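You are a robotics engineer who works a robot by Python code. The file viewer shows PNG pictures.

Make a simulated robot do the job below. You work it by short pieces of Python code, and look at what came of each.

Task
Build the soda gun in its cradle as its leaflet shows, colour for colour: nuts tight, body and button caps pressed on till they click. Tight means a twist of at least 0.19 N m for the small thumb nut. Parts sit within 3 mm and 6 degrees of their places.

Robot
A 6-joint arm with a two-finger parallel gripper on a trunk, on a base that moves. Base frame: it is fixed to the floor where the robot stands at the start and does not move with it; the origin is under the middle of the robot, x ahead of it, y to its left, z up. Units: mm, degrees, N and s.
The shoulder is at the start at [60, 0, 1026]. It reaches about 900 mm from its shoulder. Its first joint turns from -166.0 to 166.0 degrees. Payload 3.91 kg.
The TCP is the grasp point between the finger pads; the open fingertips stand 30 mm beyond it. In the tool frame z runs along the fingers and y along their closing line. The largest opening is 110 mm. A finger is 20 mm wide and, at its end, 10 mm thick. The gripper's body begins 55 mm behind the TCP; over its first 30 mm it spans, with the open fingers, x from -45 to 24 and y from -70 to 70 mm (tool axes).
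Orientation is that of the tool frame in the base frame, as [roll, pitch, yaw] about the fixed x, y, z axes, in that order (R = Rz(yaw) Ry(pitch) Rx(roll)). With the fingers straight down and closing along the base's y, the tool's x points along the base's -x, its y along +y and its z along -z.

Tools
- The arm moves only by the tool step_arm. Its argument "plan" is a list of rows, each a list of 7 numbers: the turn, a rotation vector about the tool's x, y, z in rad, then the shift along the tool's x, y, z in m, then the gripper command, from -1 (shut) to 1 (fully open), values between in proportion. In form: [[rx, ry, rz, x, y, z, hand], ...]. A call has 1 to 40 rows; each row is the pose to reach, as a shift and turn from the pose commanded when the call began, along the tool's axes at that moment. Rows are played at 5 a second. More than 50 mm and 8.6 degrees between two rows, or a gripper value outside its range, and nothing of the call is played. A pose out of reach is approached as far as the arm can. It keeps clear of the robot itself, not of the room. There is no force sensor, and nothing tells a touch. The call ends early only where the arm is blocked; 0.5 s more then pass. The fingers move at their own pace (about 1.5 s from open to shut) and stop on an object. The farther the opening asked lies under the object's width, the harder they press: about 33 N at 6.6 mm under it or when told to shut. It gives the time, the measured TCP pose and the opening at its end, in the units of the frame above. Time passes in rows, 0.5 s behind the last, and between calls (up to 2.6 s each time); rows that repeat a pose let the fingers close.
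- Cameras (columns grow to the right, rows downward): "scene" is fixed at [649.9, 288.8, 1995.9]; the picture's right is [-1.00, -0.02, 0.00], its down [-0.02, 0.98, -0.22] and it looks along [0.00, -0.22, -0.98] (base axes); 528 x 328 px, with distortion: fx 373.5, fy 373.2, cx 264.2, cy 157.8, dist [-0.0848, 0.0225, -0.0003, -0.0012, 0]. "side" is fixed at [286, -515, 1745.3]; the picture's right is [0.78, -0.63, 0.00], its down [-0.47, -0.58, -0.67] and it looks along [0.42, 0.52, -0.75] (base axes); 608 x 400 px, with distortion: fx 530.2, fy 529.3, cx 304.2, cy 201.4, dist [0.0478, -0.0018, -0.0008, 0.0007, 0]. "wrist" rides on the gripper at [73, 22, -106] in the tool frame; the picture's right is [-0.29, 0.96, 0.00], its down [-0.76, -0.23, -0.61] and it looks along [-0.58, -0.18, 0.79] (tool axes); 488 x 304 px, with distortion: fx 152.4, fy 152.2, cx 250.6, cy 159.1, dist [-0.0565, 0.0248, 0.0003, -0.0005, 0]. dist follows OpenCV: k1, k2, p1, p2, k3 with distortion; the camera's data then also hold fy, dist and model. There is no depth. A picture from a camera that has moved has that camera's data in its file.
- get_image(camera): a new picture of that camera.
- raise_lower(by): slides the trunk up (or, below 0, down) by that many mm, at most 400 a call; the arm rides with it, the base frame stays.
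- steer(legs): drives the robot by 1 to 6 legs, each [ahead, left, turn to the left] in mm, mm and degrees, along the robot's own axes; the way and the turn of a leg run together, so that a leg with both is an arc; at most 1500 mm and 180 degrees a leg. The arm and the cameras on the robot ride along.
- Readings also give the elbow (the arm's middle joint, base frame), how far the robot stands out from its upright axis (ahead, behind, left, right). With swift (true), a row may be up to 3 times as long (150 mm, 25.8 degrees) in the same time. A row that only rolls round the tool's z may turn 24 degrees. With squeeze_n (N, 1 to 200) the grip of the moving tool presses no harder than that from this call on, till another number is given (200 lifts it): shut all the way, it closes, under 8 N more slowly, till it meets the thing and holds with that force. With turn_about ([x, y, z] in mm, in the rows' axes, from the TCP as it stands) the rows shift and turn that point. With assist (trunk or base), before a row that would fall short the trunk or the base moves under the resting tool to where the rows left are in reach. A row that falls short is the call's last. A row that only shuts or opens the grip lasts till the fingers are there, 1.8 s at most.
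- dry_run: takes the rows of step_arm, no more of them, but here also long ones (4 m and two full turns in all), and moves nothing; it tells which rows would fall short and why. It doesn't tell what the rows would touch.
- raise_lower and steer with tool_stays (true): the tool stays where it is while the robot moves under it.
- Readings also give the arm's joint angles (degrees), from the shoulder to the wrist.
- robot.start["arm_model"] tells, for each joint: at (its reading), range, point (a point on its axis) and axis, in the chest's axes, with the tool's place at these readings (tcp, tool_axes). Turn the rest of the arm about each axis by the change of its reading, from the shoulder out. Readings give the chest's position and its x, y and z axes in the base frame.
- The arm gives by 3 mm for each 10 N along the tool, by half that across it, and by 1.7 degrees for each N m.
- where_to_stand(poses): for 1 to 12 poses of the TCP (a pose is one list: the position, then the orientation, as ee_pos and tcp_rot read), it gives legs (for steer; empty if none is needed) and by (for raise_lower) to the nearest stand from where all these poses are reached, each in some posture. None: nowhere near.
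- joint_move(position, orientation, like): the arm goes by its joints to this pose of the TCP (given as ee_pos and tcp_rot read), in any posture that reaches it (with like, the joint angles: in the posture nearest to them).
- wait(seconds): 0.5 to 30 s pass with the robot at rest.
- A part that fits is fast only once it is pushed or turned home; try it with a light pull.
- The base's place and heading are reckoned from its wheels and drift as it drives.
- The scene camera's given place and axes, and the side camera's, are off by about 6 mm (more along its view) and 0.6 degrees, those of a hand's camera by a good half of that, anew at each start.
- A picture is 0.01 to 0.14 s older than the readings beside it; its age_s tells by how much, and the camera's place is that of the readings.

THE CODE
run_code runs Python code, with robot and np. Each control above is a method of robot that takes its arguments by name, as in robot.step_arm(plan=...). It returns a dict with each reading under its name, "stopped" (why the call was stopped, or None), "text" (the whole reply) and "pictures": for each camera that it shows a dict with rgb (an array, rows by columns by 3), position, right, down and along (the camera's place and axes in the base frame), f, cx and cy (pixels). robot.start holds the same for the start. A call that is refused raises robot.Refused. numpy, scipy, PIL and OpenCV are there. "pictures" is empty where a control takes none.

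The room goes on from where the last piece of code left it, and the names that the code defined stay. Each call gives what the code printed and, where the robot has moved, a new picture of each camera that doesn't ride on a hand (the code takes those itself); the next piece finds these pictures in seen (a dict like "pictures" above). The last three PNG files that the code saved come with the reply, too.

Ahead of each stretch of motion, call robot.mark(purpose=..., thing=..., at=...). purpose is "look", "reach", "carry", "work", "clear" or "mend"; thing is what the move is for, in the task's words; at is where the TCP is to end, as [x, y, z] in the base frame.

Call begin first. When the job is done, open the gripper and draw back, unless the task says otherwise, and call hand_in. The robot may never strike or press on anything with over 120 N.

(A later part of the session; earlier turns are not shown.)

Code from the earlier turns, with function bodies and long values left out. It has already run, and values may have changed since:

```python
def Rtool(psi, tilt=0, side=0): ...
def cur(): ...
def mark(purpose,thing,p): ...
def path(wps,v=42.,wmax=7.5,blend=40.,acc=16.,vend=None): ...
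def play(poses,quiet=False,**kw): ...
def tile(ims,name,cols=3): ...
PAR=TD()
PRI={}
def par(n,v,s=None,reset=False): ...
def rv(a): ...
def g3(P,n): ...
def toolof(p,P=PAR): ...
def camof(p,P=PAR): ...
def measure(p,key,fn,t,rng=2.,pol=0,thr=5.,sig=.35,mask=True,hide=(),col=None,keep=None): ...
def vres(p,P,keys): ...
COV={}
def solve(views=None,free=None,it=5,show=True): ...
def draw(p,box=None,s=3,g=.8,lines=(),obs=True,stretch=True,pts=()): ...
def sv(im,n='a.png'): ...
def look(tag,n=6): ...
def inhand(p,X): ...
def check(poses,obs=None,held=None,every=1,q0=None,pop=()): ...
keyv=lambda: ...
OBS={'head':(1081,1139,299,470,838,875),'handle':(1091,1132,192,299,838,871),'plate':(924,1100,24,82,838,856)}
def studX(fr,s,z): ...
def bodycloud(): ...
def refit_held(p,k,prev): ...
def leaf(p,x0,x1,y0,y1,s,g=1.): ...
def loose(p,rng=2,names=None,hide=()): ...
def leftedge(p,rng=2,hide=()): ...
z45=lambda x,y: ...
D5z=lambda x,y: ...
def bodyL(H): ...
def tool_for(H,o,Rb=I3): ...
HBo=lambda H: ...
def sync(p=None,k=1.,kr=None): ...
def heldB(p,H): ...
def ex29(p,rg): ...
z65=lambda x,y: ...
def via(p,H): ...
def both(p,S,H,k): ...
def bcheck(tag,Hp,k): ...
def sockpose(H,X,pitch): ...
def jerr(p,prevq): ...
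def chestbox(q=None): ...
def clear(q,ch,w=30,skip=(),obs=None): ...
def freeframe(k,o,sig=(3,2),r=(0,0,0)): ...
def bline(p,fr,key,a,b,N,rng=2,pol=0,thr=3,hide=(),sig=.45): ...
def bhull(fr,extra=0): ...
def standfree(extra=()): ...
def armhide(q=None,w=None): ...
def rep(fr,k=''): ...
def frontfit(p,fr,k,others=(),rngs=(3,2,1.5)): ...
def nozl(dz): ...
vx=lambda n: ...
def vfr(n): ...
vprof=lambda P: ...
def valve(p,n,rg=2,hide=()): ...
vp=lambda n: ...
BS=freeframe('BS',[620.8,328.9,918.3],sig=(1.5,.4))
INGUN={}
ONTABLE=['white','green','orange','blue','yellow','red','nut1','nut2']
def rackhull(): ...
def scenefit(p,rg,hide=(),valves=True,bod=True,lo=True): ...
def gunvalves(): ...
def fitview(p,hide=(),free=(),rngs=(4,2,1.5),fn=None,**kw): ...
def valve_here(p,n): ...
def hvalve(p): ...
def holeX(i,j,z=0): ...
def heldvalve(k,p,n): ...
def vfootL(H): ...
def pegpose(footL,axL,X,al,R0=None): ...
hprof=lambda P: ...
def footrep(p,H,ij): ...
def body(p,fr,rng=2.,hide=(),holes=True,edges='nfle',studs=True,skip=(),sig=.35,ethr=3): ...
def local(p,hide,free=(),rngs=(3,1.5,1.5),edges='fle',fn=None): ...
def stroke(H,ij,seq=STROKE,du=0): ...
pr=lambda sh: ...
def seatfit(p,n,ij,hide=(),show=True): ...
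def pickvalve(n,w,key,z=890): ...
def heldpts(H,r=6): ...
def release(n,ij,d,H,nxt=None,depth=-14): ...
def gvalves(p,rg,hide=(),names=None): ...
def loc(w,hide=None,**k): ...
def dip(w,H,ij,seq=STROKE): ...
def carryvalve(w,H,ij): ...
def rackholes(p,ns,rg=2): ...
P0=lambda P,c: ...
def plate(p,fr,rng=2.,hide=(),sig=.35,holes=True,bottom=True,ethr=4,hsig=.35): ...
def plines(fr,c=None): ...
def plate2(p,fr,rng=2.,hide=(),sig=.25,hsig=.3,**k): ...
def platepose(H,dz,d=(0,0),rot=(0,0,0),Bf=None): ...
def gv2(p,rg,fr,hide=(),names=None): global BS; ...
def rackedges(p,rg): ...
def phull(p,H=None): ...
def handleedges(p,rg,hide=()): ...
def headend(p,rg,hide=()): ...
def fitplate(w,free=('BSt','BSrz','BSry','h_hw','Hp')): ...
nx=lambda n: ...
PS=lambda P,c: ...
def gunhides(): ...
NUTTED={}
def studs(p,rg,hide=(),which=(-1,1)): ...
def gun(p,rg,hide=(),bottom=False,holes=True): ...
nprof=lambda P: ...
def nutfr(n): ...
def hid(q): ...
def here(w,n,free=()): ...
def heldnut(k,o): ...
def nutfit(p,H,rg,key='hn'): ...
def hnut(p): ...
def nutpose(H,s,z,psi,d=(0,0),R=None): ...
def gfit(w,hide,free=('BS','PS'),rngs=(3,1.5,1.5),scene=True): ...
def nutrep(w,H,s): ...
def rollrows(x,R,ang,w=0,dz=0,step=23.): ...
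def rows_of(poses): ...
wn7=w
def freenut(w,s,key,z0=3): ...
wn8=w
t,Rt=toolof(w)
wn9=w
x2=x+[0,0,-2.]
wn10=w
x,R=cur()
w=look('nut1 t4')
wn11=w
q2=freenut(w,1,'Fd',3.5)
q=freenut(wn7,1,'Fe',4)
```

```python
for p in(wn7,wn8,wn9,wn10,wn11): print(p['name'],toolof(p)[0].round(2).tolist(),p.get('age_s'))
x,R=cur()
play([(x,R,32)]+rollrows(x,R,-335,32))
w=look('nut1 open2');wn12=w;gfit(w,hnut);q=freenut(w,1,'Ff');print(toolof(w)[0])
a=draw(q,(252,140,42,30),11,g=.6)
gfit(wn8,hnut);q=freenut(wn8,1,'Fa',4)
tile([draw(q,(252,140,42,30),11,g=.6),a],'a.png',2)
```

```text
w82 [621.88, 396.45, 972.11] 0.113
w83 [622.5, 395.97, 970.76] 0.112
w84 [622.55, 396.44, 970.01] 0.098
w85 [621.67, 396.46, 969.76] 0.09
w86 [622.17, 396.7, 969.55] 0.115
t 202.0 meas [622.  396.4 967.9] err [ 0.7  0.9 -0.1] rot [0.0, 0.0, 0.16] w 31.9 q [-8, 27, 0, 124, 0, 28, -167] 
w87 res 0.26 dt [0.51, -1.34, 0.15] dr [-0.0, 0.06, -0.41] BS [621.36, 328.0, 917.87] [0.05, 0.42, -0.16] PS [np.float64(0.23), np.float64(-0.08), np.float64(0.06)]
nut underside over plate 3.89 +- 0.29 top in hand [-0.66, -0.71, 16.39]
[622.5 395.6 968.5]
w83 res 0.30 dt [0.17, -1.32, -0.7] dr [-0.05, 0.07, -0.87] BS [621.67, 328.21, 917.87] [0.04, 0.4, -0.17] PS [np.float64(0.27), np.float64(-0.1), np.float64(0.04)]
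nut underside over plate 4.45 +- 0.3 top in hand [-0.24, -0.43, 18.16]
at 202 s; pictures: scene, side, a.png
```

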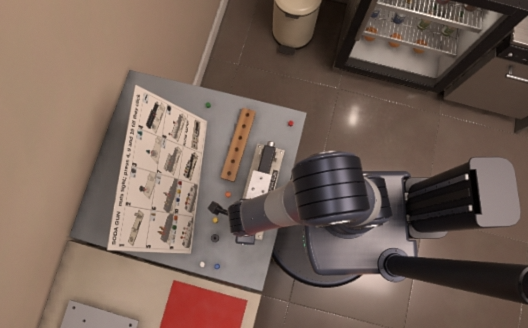

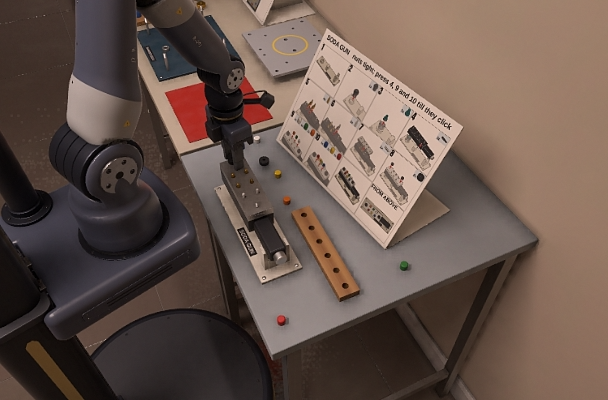

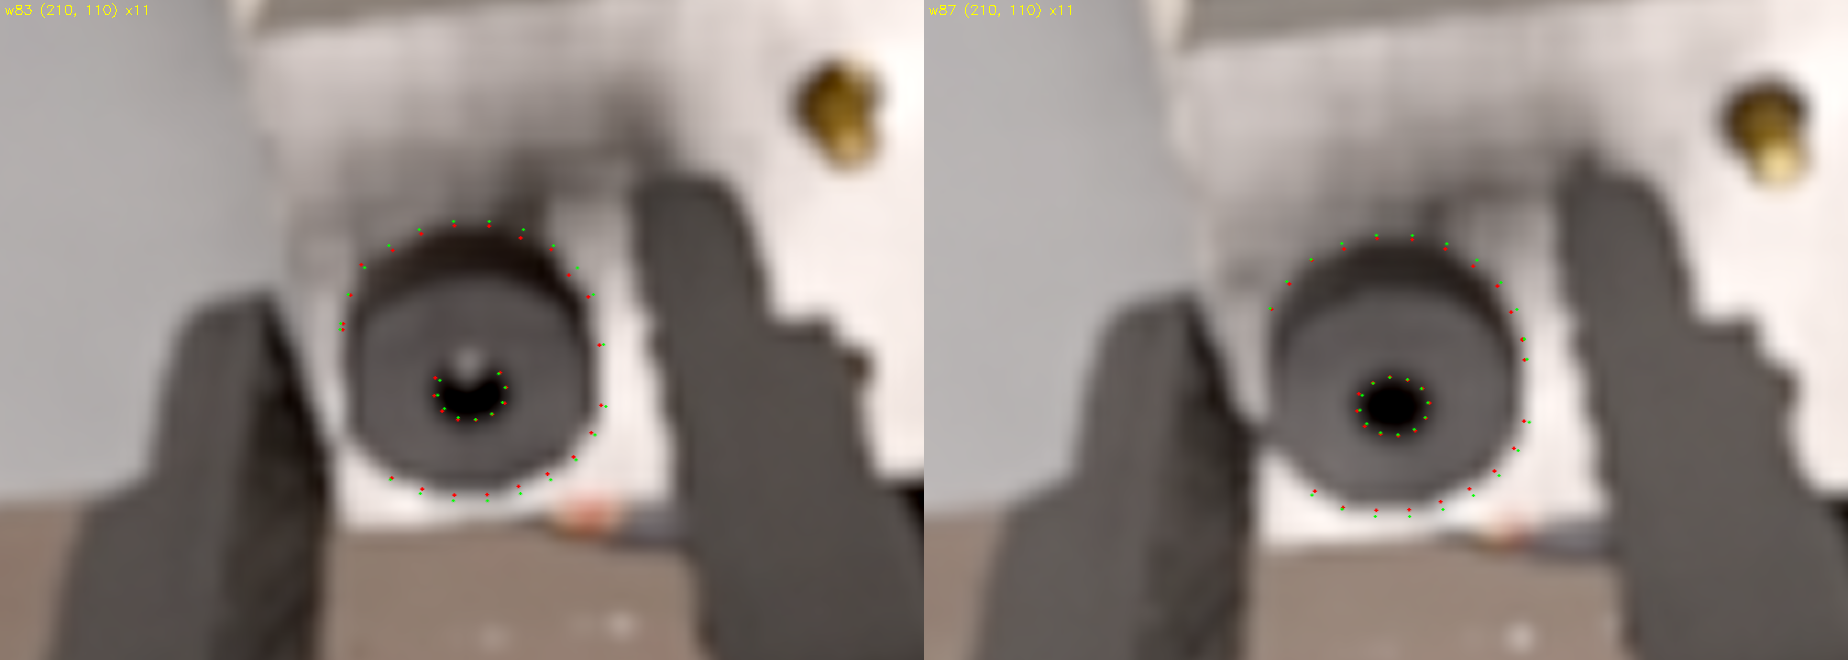

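```python
def stroke_nut(w,key,s,up=2.,lead=2.5,ang=335,sq=25):
    t,Rt=toolof(w);o=studX(BS,s,16+PAR[key+'z']+PAR['nut_h'])+[PAR[key+'x'],PAR[key+'y'],0];h=inhand(w,o)
    x,R=cur();x=x+Rt@np.array([h[0],h[1],0])*.7+[0,0,up]
    x2=x-[0,0,lead]
    play([(x,R,30),(x,R,0),(x2,R,0)]+rollrows(x2,R,ang),squeeze_n=sq)
gfit(w,hnut);freenut(w,1,'Ff')
stroke_nut(w,'Ff',1)
w=look('nut1 t5');wn13=w;gfit(w,hnut);q=freenut(w,1,'Fg',3);print(toolof(w)[0])
sv(draw(q,(252,140,42,30),11,g=.6))
```

```text
w87 res 0.25 dt [0.51, -1.35, 0.16] dr [-0.01, 0.05, -0.41] BS [621.36, 328.0, 917.87] [0.06, 0.42, -0.16] PS [np.float64(0.23), np.float64(-0.08), np.float64(0.06)]
nut underside over plate 3.9 +- 0.29 top in hand [-0.66, -0.71, 16.39]
t 206.8 meas [621.7 397.4 969.8] err [0.8 1.6 2.3] rot [0.03, -0.22, 0.16] w 23.8 q [-8, 27, 0, 124, 0, 28, 168] 
w88 res 0.20 dt [-0.48, -1.17, -0.06] dr [0.02, 0.09, -0.02] BS [621.52, 328.16, 917.89] [0.12, 0.36, -0.23] PS [np.float64(0.13), np.float64(0.12), np.float64(-0.0)]
nut underside over plate 2.57 +- 0.31 top in hand [0.31, 0.19, 19.05]
[621.5 396.3 969.9]
at 207 s; pictures: scene, side, a.png
```

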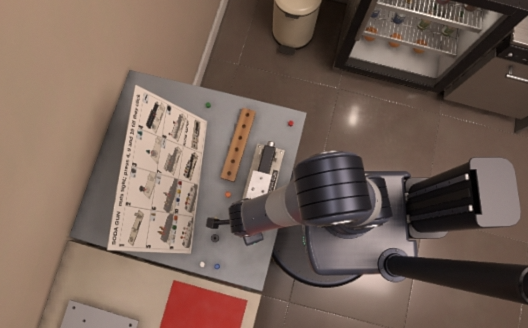

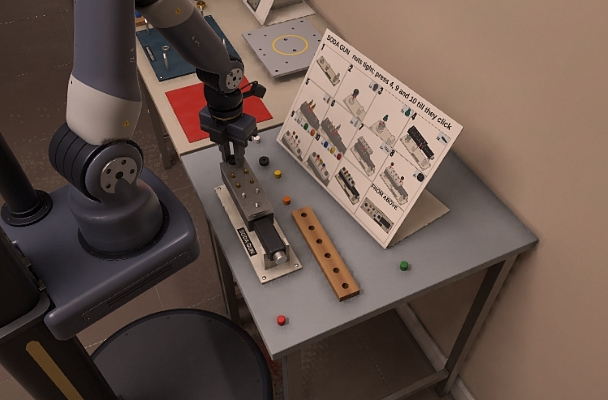

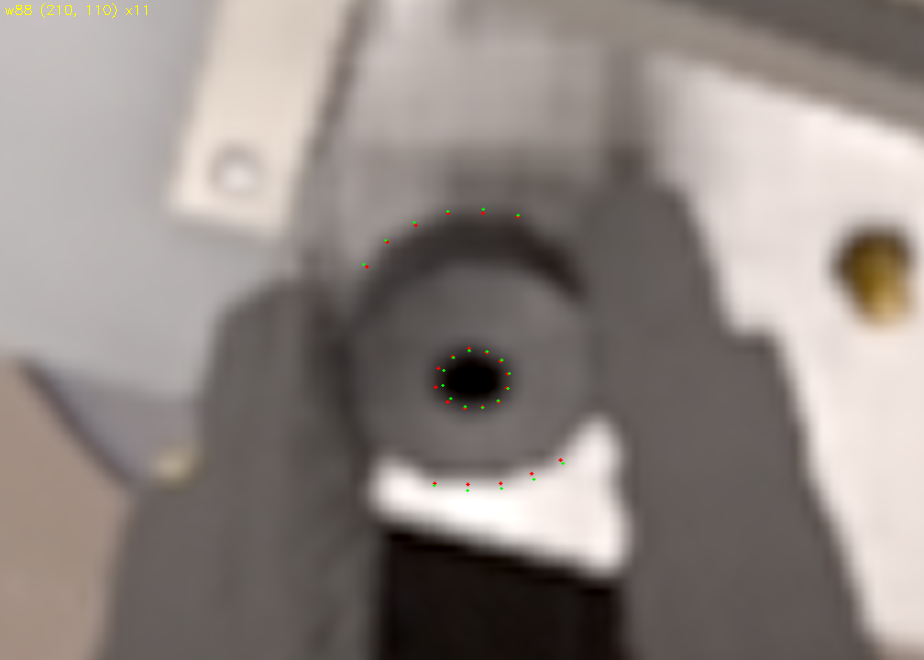

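```python
def again(s,key,up=1.5,lead=2.3,ang=335,back=335,d=(0,0),z0=2):
    x,R=cur();x=x+[d[0],d[1],up];ps=[(x,R,32)]+rollrows(x,R,-back,32);R2=ps[-1][1];x2=x-[0,0,lead]
    play(ps+[(x,R2,0),(x2,R2,0)]+rollrows(x2,R2,ang))
    w=look('nut turn');gfit(w,hnut);q=freenut(w,s,key,z0);print('tool',toolof(w)[0].round(2).tolist(),'cmd z',round(x2[2],1))
    sv(draw(q,(252,140,42,30),11,g=.6));return w
w=again(1,'Fh',up=1.8,lead=2.3);wn14=w
```

```text
t 214.5 meas [621.4 396.6 969.3] err [0.5 0.8 2.3] rot [0.2, -0.11, -0.34] w 22.4 q [-8, 27, 0, 124, 0, 28, 168] 
w89 res 0.23 dt [-0.32, -0.16, -0.69] dr [-0.04, 0.08, 0.85] BS [621.08, 328.13, 917.98] [0.13, 0.37, -0.17] PS [np.float64(0.02), np.float64(0.11), np.float64(0.02)]
nut underside over plate 1.84 +- 0.3 top in hand [-0.69, 0.09, 18.45]
tool [621.92, 396.63, 968.68] cmd z 967.0
at 215 s; pictures: scene, side, a.png
```

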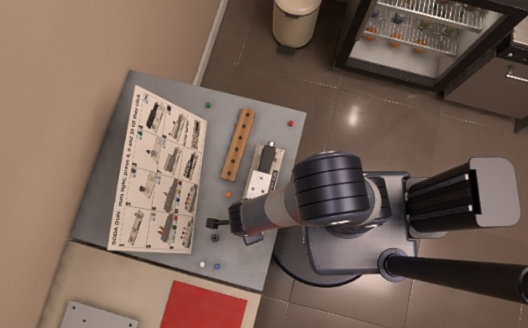

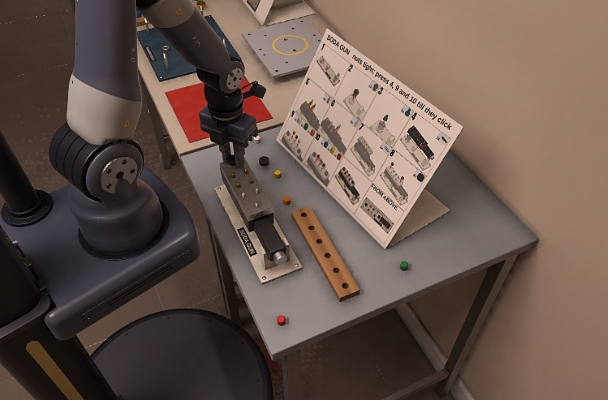

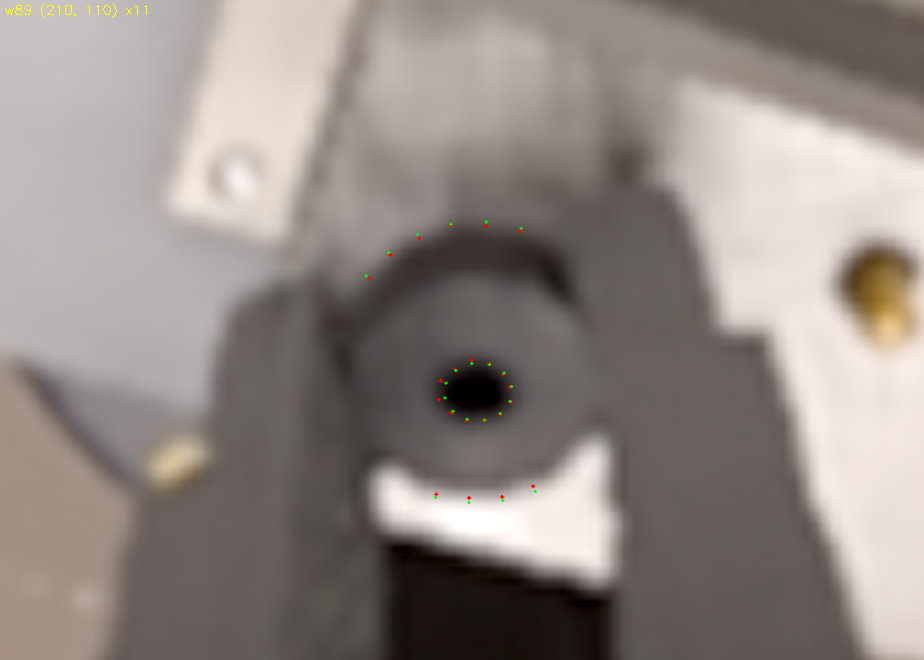

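```python
w=again(1,'Fi',up=1.6,lead=2.3,z0=1);wn15=w
```

```text
t 222.4 meas [621.  398.1 967.7] err [0.2 2.2 1.4] rot [-0.08, -0.06, -0.24] w 23.9 q [-8, 27, 0, 124, 0, 28, 168] 
w90 res 0.20 dt [0.29, -1.51, 0.16] dr [-0.07, 0.07, 0.24] BS [621.15, 328.43, 917.99] [0.14, 0.41, -0.09] PS [np.float64(0.04), np.float64(0.18), np.float64(0.05)]
nut underside over plate 1.74 +- 0.33 top in hand [-0.06, 0.4, 17.75]
tool [621.28, 396.79, 967.88] cmd z 966.3
at 222 s; pictures: scene, side, a.png
```

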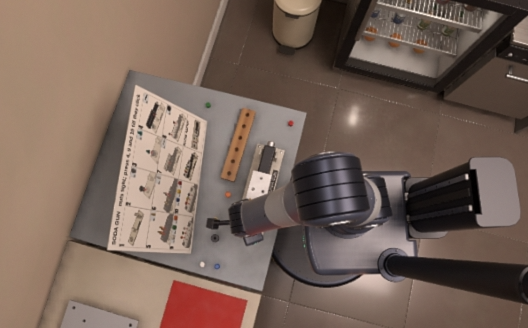

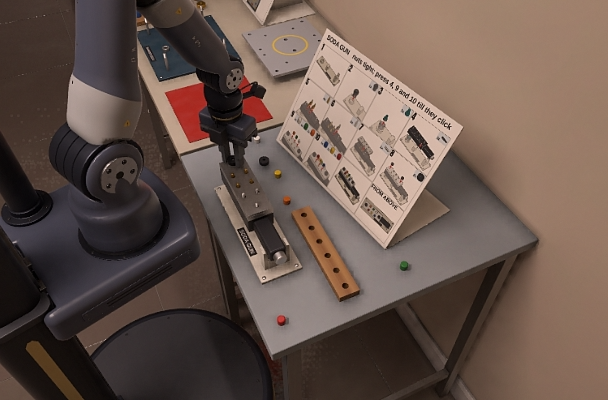

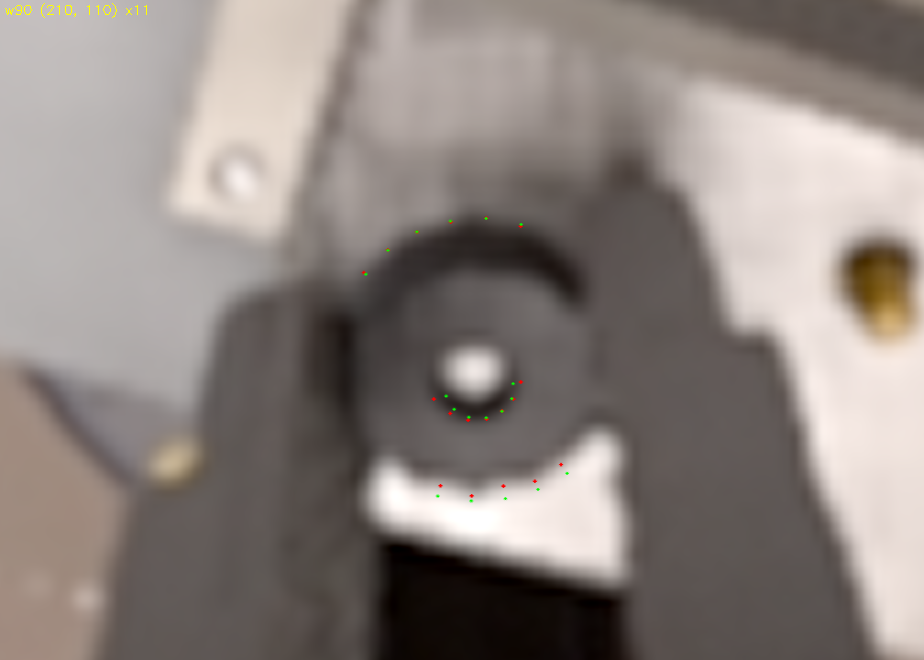

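```python
def nutfit2(p,fr,rg,key='hn'):
    c=camof(p);W=lambda P,c,L:(lambda o,Rm:L@Rm.T+o)(*fr(P,c));o,Rm=fr(PAR,c);d=Rm.T@(c['position']-o);a=np.arctan2(d[1],d[0])
    cir=lambda z:(lambda P,c,t:W(P,c,np.c_[P['nut_r2']*np.cos(t),P['nut_r2']*np.sin(t),z(P)+0*t]))
    measure(p,key+'far',cir(lambda P:0),a+np.pi+np.linspace(-1.3,1.3,41),rg,1,4,.3)
    measure(p,key+'low',cir(lambda P:P['nut_z0']-P['nut_h']),a+np.linspace(-1.2,1.2,31),rg,1,3,.4)
par('nut_r2',11.8,.3,True)
def freenut(w,s,key,z0=3,free=(),say=True):
    par(key+'z',z0,3,True);par(key+'x',0,.15,True);par(key+'y',0,.15,True)
    o0,R0_=BS(PAR,None)
    fr=lambda P,c:(o0+R0_@[P[key+'x'],s*P['b_sy']+P[key+'y'],16+P[key+'z']+P['nut_h']],R0_)
    q=dict(w);q['obs']={}
    for rg in(2.5,1.5,1.2): nutfit2(q,fr,rg);solve([q],lambda a:a.startswith((key,)+free),show=False)
    o=fr(PAR,None)[0];ob=q['obs'].get('hnfar');ph=None
    if ob is not None and len(ob['t'])>10:
        r=-vres(q,PAR,['hnfar']);t=ob['t'];A=np.c_[np.cos(12*t),np.sin(12*t),np.ones(len(t)),t-t.mean(),(t-t.mean())**2];cf=np.linalg.lstsq(A,r,rcond=None)[0]
        ph=np.degrees(np.arctan2(cf[1],cf[0]))/12;psi=np.degrees(np.arctan2(*toolof(w)[1][[1,0],0]))
        q['phase']=ph;extra='facet amp %.2f px, angle %.1f (vs hand %.1f)'%(np.hypot(*cf[:2]),ph%30,(ph-psi)%30)
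    else: extra=''
    if say: print(w['name'],'underside over plate',round(PAR[key+'z'],2),'top in hand',inhand(w,o).round(2).tolist(),'w',w['w'],extra)
    return q
import io,contextlib
ims=[]
for p in(wn7,wn8,wn9,wn10,wn11,wn12,wn13,wn14,wn15):
    with contextlib.redirect_stdout(io.StringIO()): gfit(p,hnut)
    q=freenut(p,1,'Fx',3);ims.append(draw(q,(253,142,18,20),11,g=.6))
tile(ims,'a.png',5)
```

```text
w82 underside over plate 4.5 top in hand [0.32, 0.2, 19.28] w 23.1 facet amp 0.09 px, angle 5.3 (vs hand 29.2)
w83 underside over plate 4.57 top in hand [-0.17, -0.36, 18.06] w 31.9 facet amp 0.08 px, angle 9.2 (vs hand 29.7)
w84 underside over plate 4.28 top in hand [-0.57, 0.19, 17.63] w 23.3 facet amp 0.01 px, angle 14.4 (vs hand 4.5)
w85 underside over plate 4.21 top in hand [-0.48, -0.32, 17.35] w 23.2 facet amp 0.01 px, angle 22.2 (vs hand 0.4)
w86 underside over plate 3.86 top in hand [-0.65, 0.31, 17.31] w 23.4 facet amp 0.02 px, angle 28.3 (vs hand 22.6)
w87 underside over plate 3.85 top in hand [-0.58, -0.62, 16.41] w 31.9 facet amp 0.07 px, angle 2.9 (vs hand 23.1)
w88 underside over plate 2.56 top in hand [0.33, 0.38, 19.11] w 23.8 facet amp 0.10 px, angle 26.2 (vs hand 21.0)
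w89 underside over plate 1.99 top in hand [-0.6, 0.17, 18.3] w 22.4 facet amp 0.08 px, angle 27.6 (vs hand 22.0)
w90 underside over plate 1.0 top in hand [0.02, 0.35, 18.49] w 23.9 facet amp 0.23 px, angle 16.2 (vs hand 11.1)
at 222 s; pictures: a.png
```

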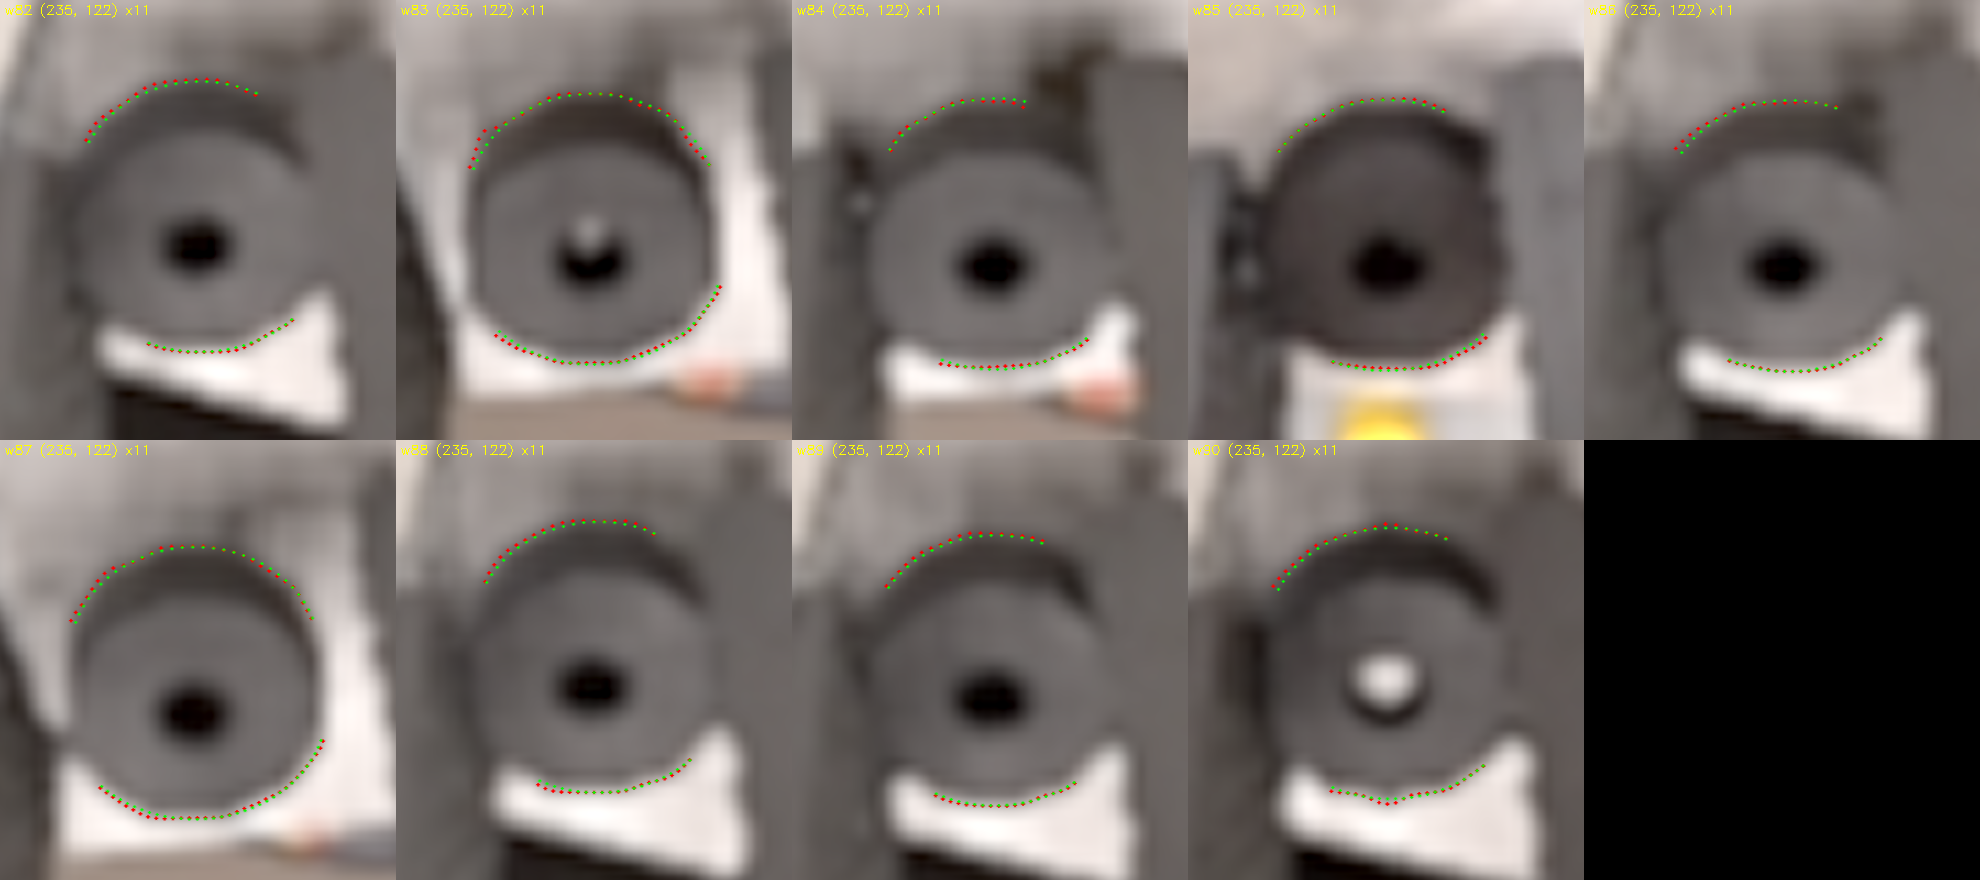

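```python
w=again(1,'Fj',up=1.6,lead=2.3,z0=.3);wn16=w
```

```text
t 230.3 meas [621.1 397.5 966.6] err [0.3 1.7 1. ] rot [-0.0, -0.0, 0.36] w 23.9 q [-8, 28, 0, 124, 0, 28, 168] 
w91 res 0.20 dt [-0.19, -1.22, -0.54] dr [-0.08, 0.05, 0.07] BS [621.49, 328.22, 917.9] [0.12, 0.43, -0.25] PS [np.float64(0.12), np.float64(0.13), np.float64(-0.01)]
w91 underside over plate 0.5 top in hand [0.55, 0.24, 17.36] w 23.9 facet amp 0.08 px, angle 23.9 (vs hand 18.4)
tool [621.47, 396.18, 966.15] cmd z 965.6
at 230 s; pictures: scene, side, a.png
```

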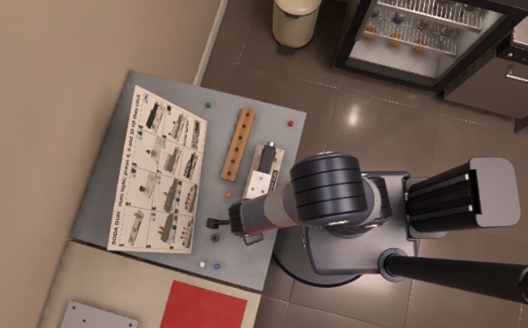

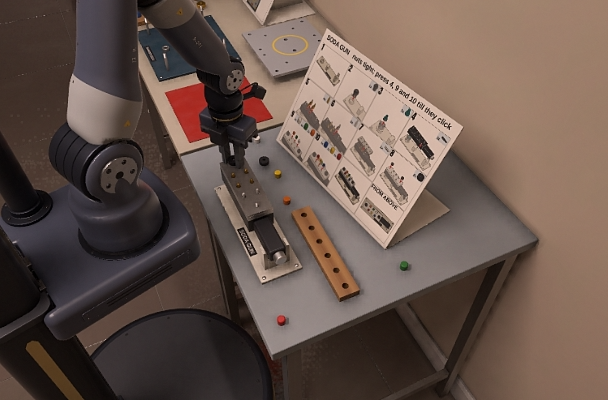

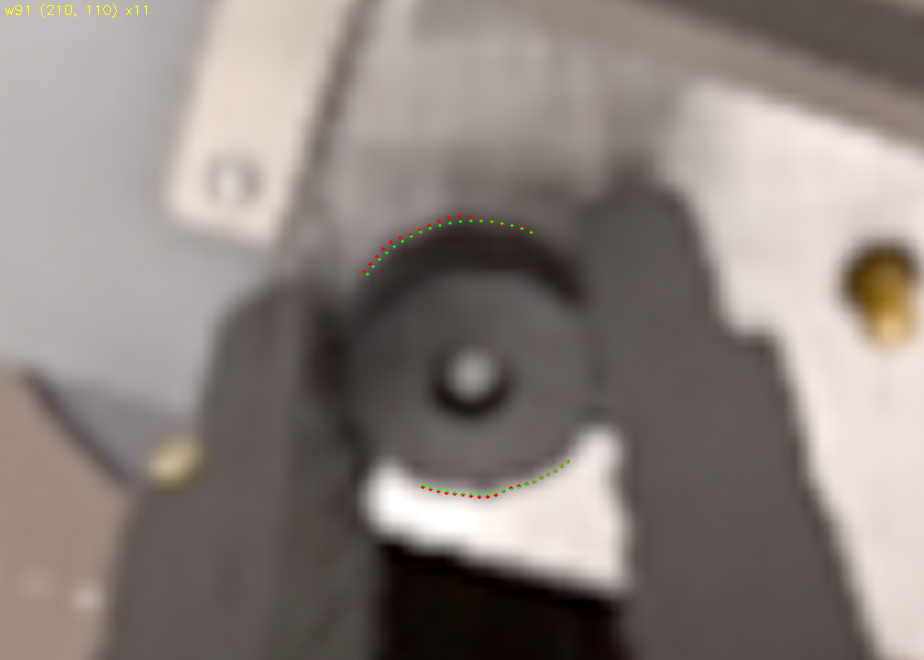

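```python
def yawof(w): R=toolof(w)[1];return np.degrees(np.arctan2(R[1,0],R[0,0]))
def cmdyaw(): R=cur()[1];return np.degrees(np.arctan2(R[1,0],R[0,0]))
def yawfit(tag):
    w=look(tag);PRI[w['name']+'rz']=(0,1.);gfit(w,hnut);print('   true-cmd yaw %.2f'%((yawof(w)-cmdyaw()+180)%360-180),'+-%.2f'%COV[w['name']+'rz']);return w
wa=yawfit('held rest');qa=freenut(wa,1,'Fk',.5)
x,R=cur();play([(x,R,32)])
wb=yawfit('open rest');qb=freenut(wb,1,'Fk',.5)
tile([draw(q,(253,142,22,22),16,g=.6,obs=False) for q in(qa,qb)],'a.png',2)
```

```text
w92 res 0.20 dt [-0.2, -1.22, -0.51] dr [-0.08, 0.04, 0.07] BS [621.49, 328.22, 917.91] [0.12, 0.42, -0.24] PS [np.float64(0.12), np.float64(0.13), np.float64(-0.01)]
   true-cmd yaw 0.45 +-0.03
w92 underside over plate 0.52 top in hand [0.54, 0.23, 17.36] w 23.9 facet amp 0.08 px, angle 24.0 (vs hand 18.6)
t 230.9 meas [622.5 397.9 965.8] err [1.6 2.1 0.2] rot [0.08, 0.06, -0.24] w 31.7 q [-8, 28, 0, 124, 0, 28, 168] 
w93 res 0.22 dt [-0.59, -1.37, 0.01] dr [-0.08, 0.02, -0.08] BS [621.55, 328.18, 917.94] [0.13, 0.48, -0.21] PS [np.float64(0.13), np.float64(0.12), np.float64(0.0)]
   true-cmd yaw -0.20 +-0.03
w93 underside over plate 0.2 top in hand [-0.18, 0.43, 17.25] w 31.7 facet amp 0.13 px, angle 27.2 (vs hand 22.4)
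at 231 s; pictures: scene, side, a.png
```

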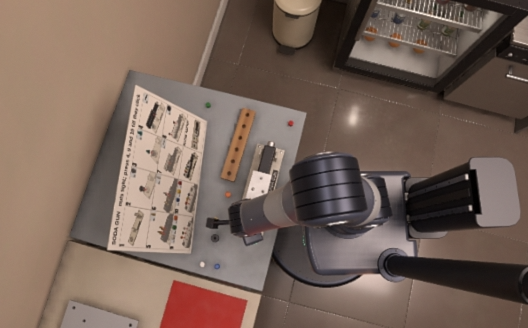

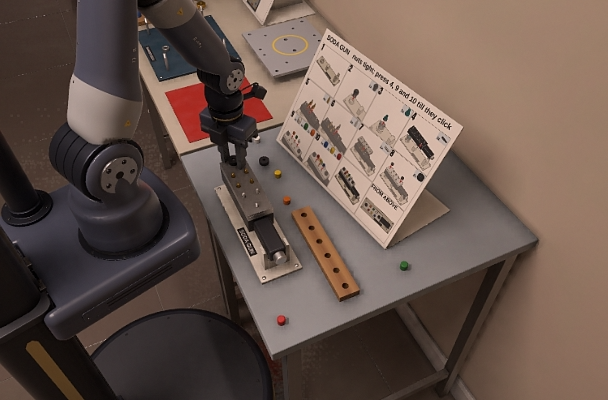

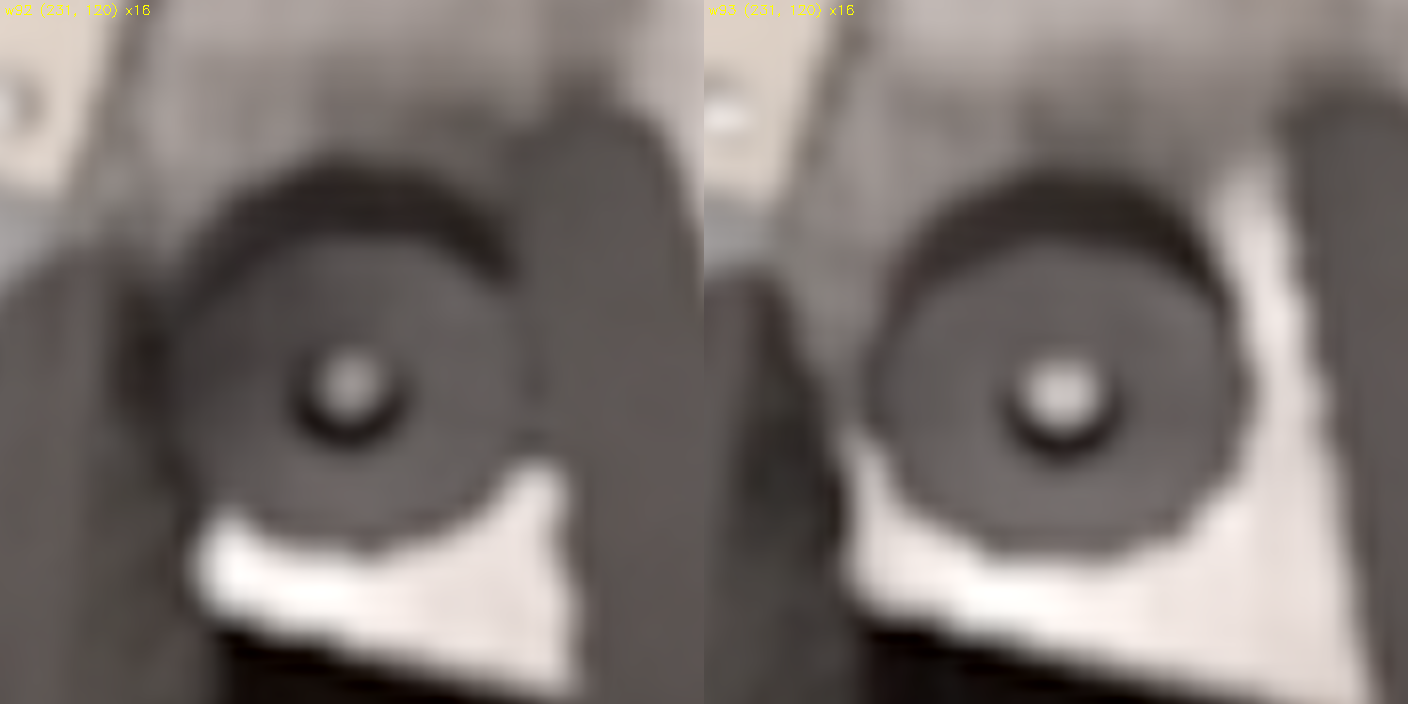

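```python
def snug(s,ang=75,up=1.5):
    x,R=cur();x=x+[0,0,up];ps=rollrows(x,R,-ang,32,step=20) if up==0 else [(x,R,32)]+rollrows(x,R,-ang,32,step=20);R2=ps[-1][1];x2=x-[0,0,up]
    play(ps+[(x,R2,0)]+[(x-[0,0,up*min(1,a/30)],R2@rv([0,0,a]),0) for a in np.r_[np.arange(8,ang-5,8.),ang-3,ang]])
    wa=yawfit('held rest');qa=freenut(wa,s,'Fk',.5)
    x,R=cur();play([(x,R,32)])
    wb=yawfit('open rest');qb=freenut(wb,s,'Fk',.5);return qa,qb
qb0=qb
qa,qb=snug(1)
tile([draw(q,(253,142,20,20),16,g=.6,obs=False) for q in(qb0,qa,qb)],'a.png',3)
```

```text
t 235.1 meas [621.7 396.7 967.7] err [0.8 0.8 2.1] rot [-0.08, -0.06, 0.36] w 23.7 q [-8, 28, 0, 124, 0, 28, 168] 
w94 res 0.21 dt [0.12, -1.28, -0.46] dr [0.03, -0.0, 0.11] BS [621.57, 328.2, 917.84] [0.13, 0.46, -0.25] PS [np.float64(0.14), np.float64(0.13), np.float64(-0.01)]
   true-cmd yaw 0.50 +-0.03
w94 underside over plate 0.28 top in hand [0.48, 0.34, 18.56] w 23.7 facet amp 0.09 px, angle 24.0 (vs hand 18.5)
t 235.7 meas [622.2 396.4 967.4] err [1.4 0.6 1.8] rot [-0.11, -0.2, -0.14] w 32.0 q [-8, 28, 0, 124, 0, 28, 168] 
w95 res 0.20 dt [-0.46, 0.02, -0.13] dr [-0.03, 0.09, -0.02] BS [621.43, 328.05, 917.82] [0.15, 0.47, -0.22] PS [np.float64(0.11), np.float64(0.09), np.float64(-0.0)]
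   true-cmd yaw -0.09 +-0.03
w95 underside over plate 0.27 top in hand [0.02, -0.17, 18.17] w 32.0 facet amp 0.10 px, angle 25.9 (vs hand 21.0)
at 236 s; pictures: scene, side, a.png
```

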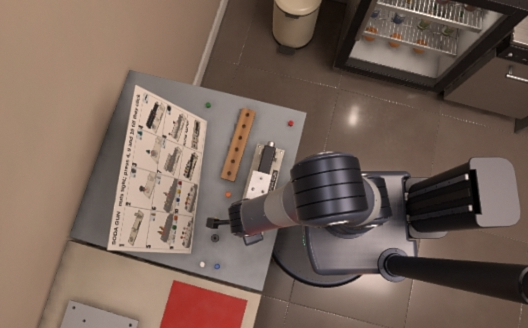

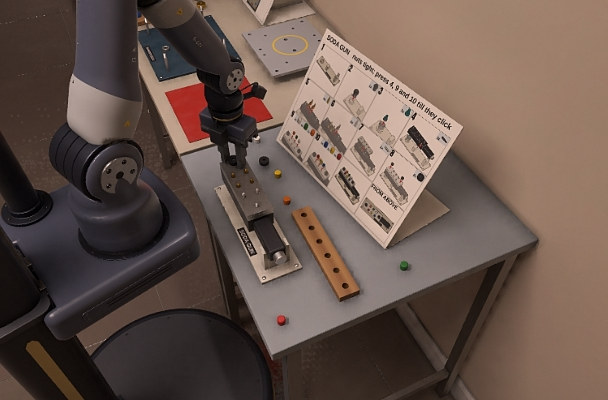

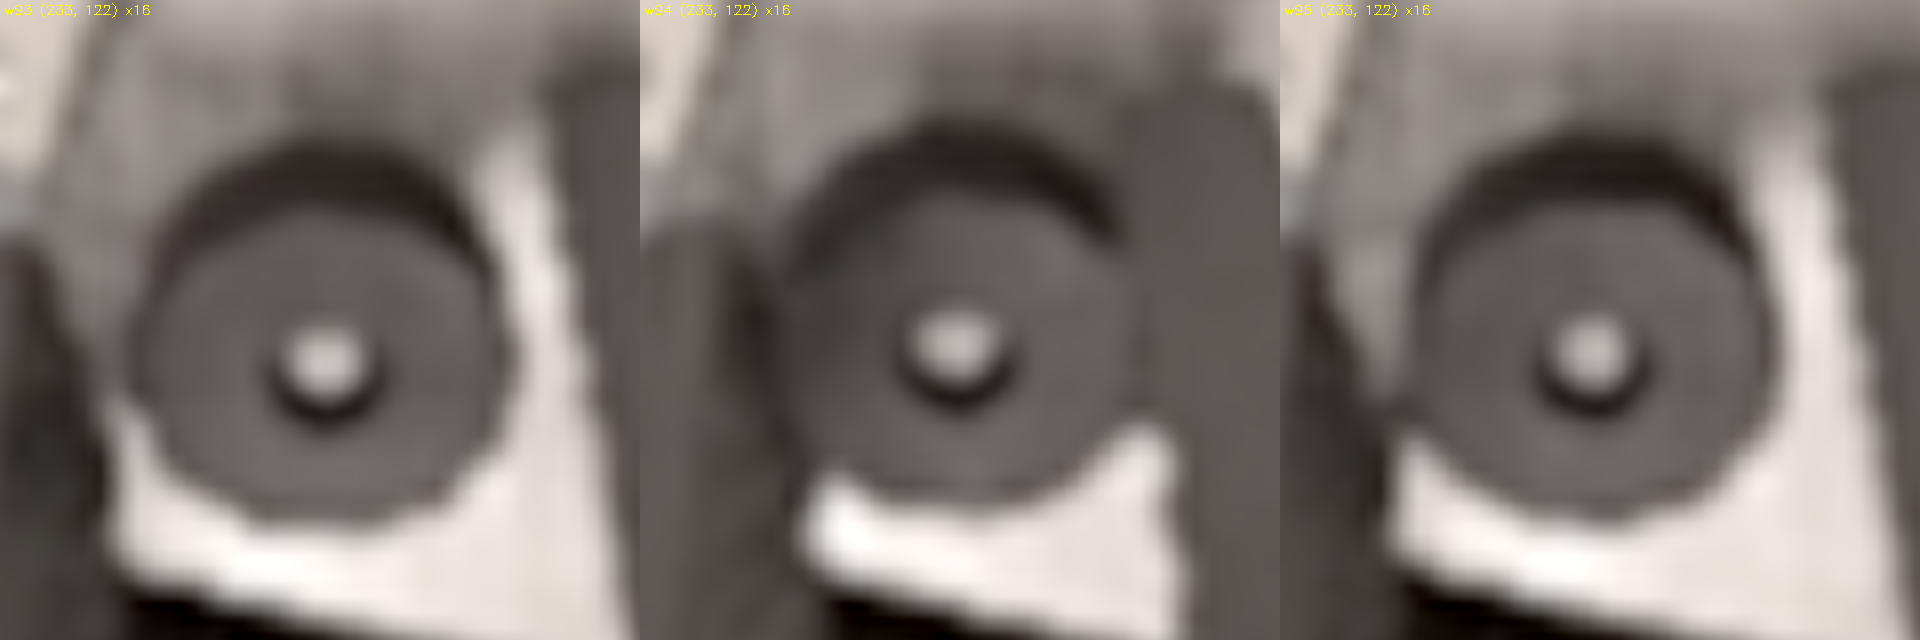

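```python
X=studX(BS,1,16);OBS['s1']=(X[0]-12.5,X[0]+12.5,X[1]-12.5,X[1]+12.5,934,949)
x,R=cur();hov=np.r_[nx('nut2'),900];R0=Rtool(185)
psi0=cmdyaw()
ps=path([(x+[0,0,30],Rtool(psi0+22),36),([680,440,990],Rtool(110),40),(hov+[-3,-2,40],Rtool(170),40),(hov,R0,40)],vend=14,wmax=8.3,acc=22)
check(ps)
mark('reach','thumb nut',np.r_[nx('nut2'),872.8])
play(ps,squeeze_n=200)
w=look('nut2 hover');wm1=w;gfit(w,lambda w:[]);q=here(w,'nut2');print(toolof(w)[0]-np.r_[nx('nut2'),900])
sv(draw(w,None,4))
```

```text
21 rows; max dq 8 qmin [-11.0, 23.0, 0.0, 104.0, 0.0, 28.0, 21.0] qmax [-8.0, 48.0, 0.0, 125.0, 0.0, 38.0, 165.0] end [-11.0, 48.0, 0.0, 104.0, 0.0, 29.0, 21.0]
   s1fing:-1@0 v1fing:1@0 headfing:5@0 v3fing:13@0 Tfing:32@20 v4fing:32@0 v6fing:37@0
t 240.8 meas [714.4 459.6 900.7] err [0.5 0.4 0.7] rot [-0.2, -0.02, -0.04] w 39.7 q [-12, 47, 0, 104, 0, 29, 22] 
w96 res 0.23 dt [-0.99, -0.45, -0.2] dr [0.03, 0.05, 0.12] BS [621.87, 328.41, 917.53] [0.19, 0.4, -0.23] PS [np.float64(0.22), np.float64(0.18), np.float64(-0.0)]
nut2 [714.01, 458.75] shift [0.12, -0.51]
[-0.6  1.4 -0.1]
at 241 s; pictures: scene, side, a.png
```

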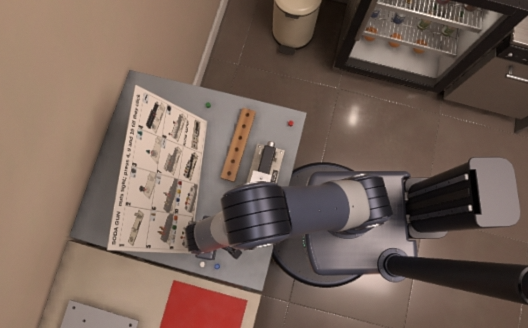

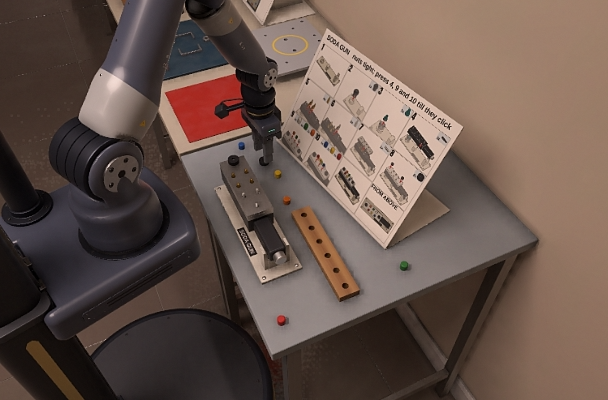

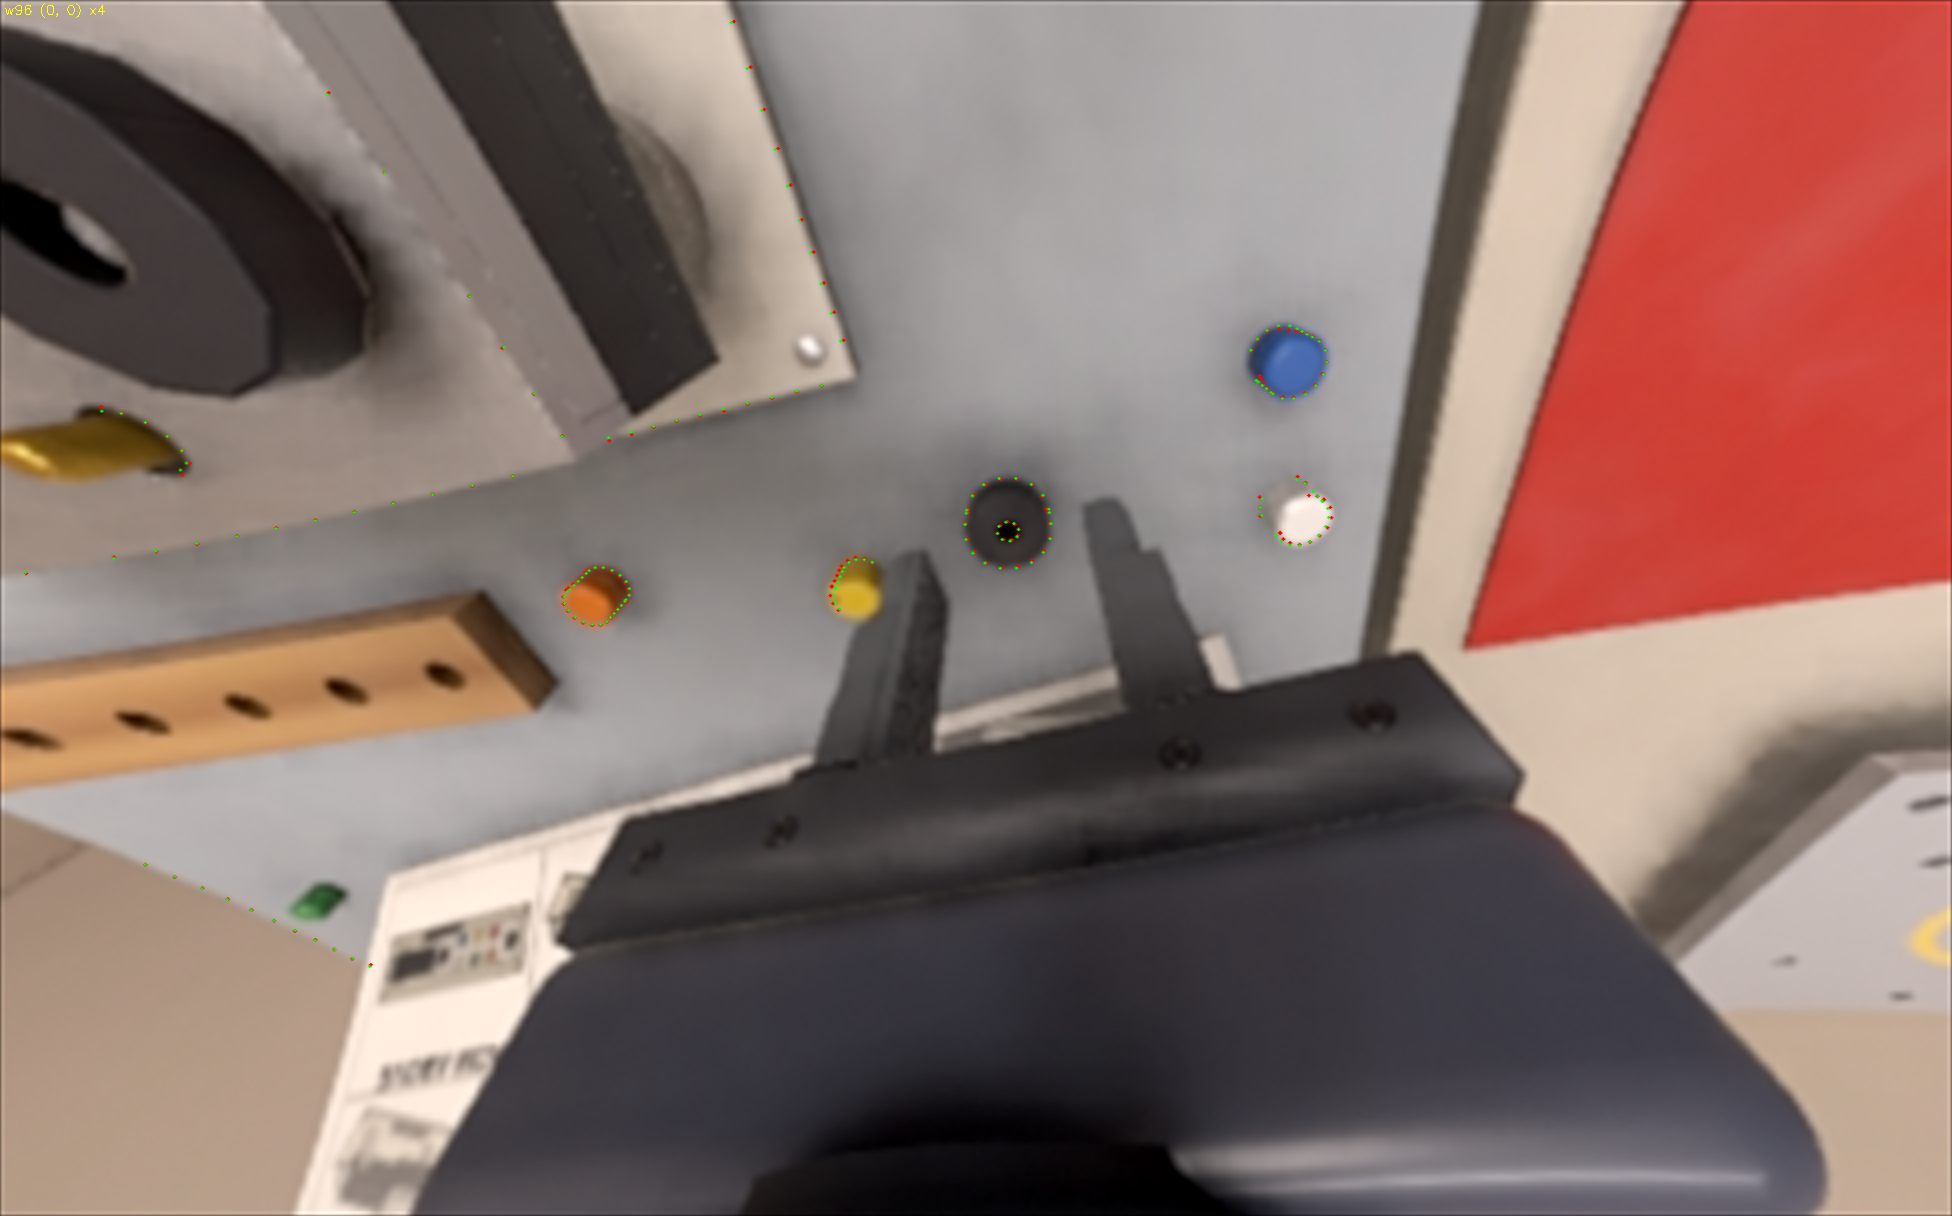

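```python
for k in('v1','v2','v3','v4','v5','v6'):
    X=holeX(*INGUN[k]);OBS[k]=(X[0]-3,X[0]+3,X[1]-3,X[1]+3,930,942)
sync(w,k=.7,kr=.6)
x=np.r_[nx('nut2'),873.2]
ps=path([(x,R0,33)],v=20,vend=9);check(ps,pop=('Tfing',))
play(ps+[(x,R0,0)],squeeze_n=25)
w=look('nut2 held');wm2=w;ONTABLE.remove('nut2');gfit(w,hnut,free=())
h=inhand(w,np.r_[nx('nut2'),PAR['zt']+PAR['nut_h']]);print('expected',h.round(2).tolist(),toolof(w)[0]-x)
HN=heldnut('Nb',h*[1,0,1]);q=dict(w);q['obs']={}
for rg in(2,1.5): nutfit(q,HN,rg);solve([q],lambda a:a.startswith('Nb'),show=True)
print(g3(PAR,'Nb').round(2).tolist())
sv(draw(q,(np.r_[nx('nut2'),850],36,30),14,g=.6))
```

```text
true-cmd [-0.45, 0.86, -0.05] rot [-0.18, 0.09, 0.11]
3 rows; max dq 2 qmin [-11.0, 49.0, 0.0, 103.0, -0.0, 25.0, 21.0] qmax [-11.0, 52.0, 0.0, 104.0, 0.0, 27.0, 21.0] end [-11.0, 52.0, 0.0, 103.0, 0.0, 25.0, 21.0]
   headpalm:44@1 Lfing:54@2 s1cam:56@2 headfing:57@0 headcam:59@2 s1palm:60@0 v1palm:64@2
t 242.7 meas [714.4 460.5 874.5] err [0.3 1.8 1.3] rot [0.11, -0.09, 0.06] w 23.8 q [-11, 52, 0, 103, 0, 25, 21] 
w97 res 0.32 dt [-0.19, -1.42, -0.72] dr [0.0, -0.04, 0.08] BS [621.87, 328.41, 917.53] [0.19, 0.4, -0.23] PS [np.float64(0.22), np.float64(0.18), np.float64(-0.0)]
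expected [0.47, -0.88, 19.59] [0.3 0.9 0.3]
w97:0.18/23
w97:0.19/23
[0.07, -0.2, 19.76]
at 243 s; pictures: scene, side, a.png
```

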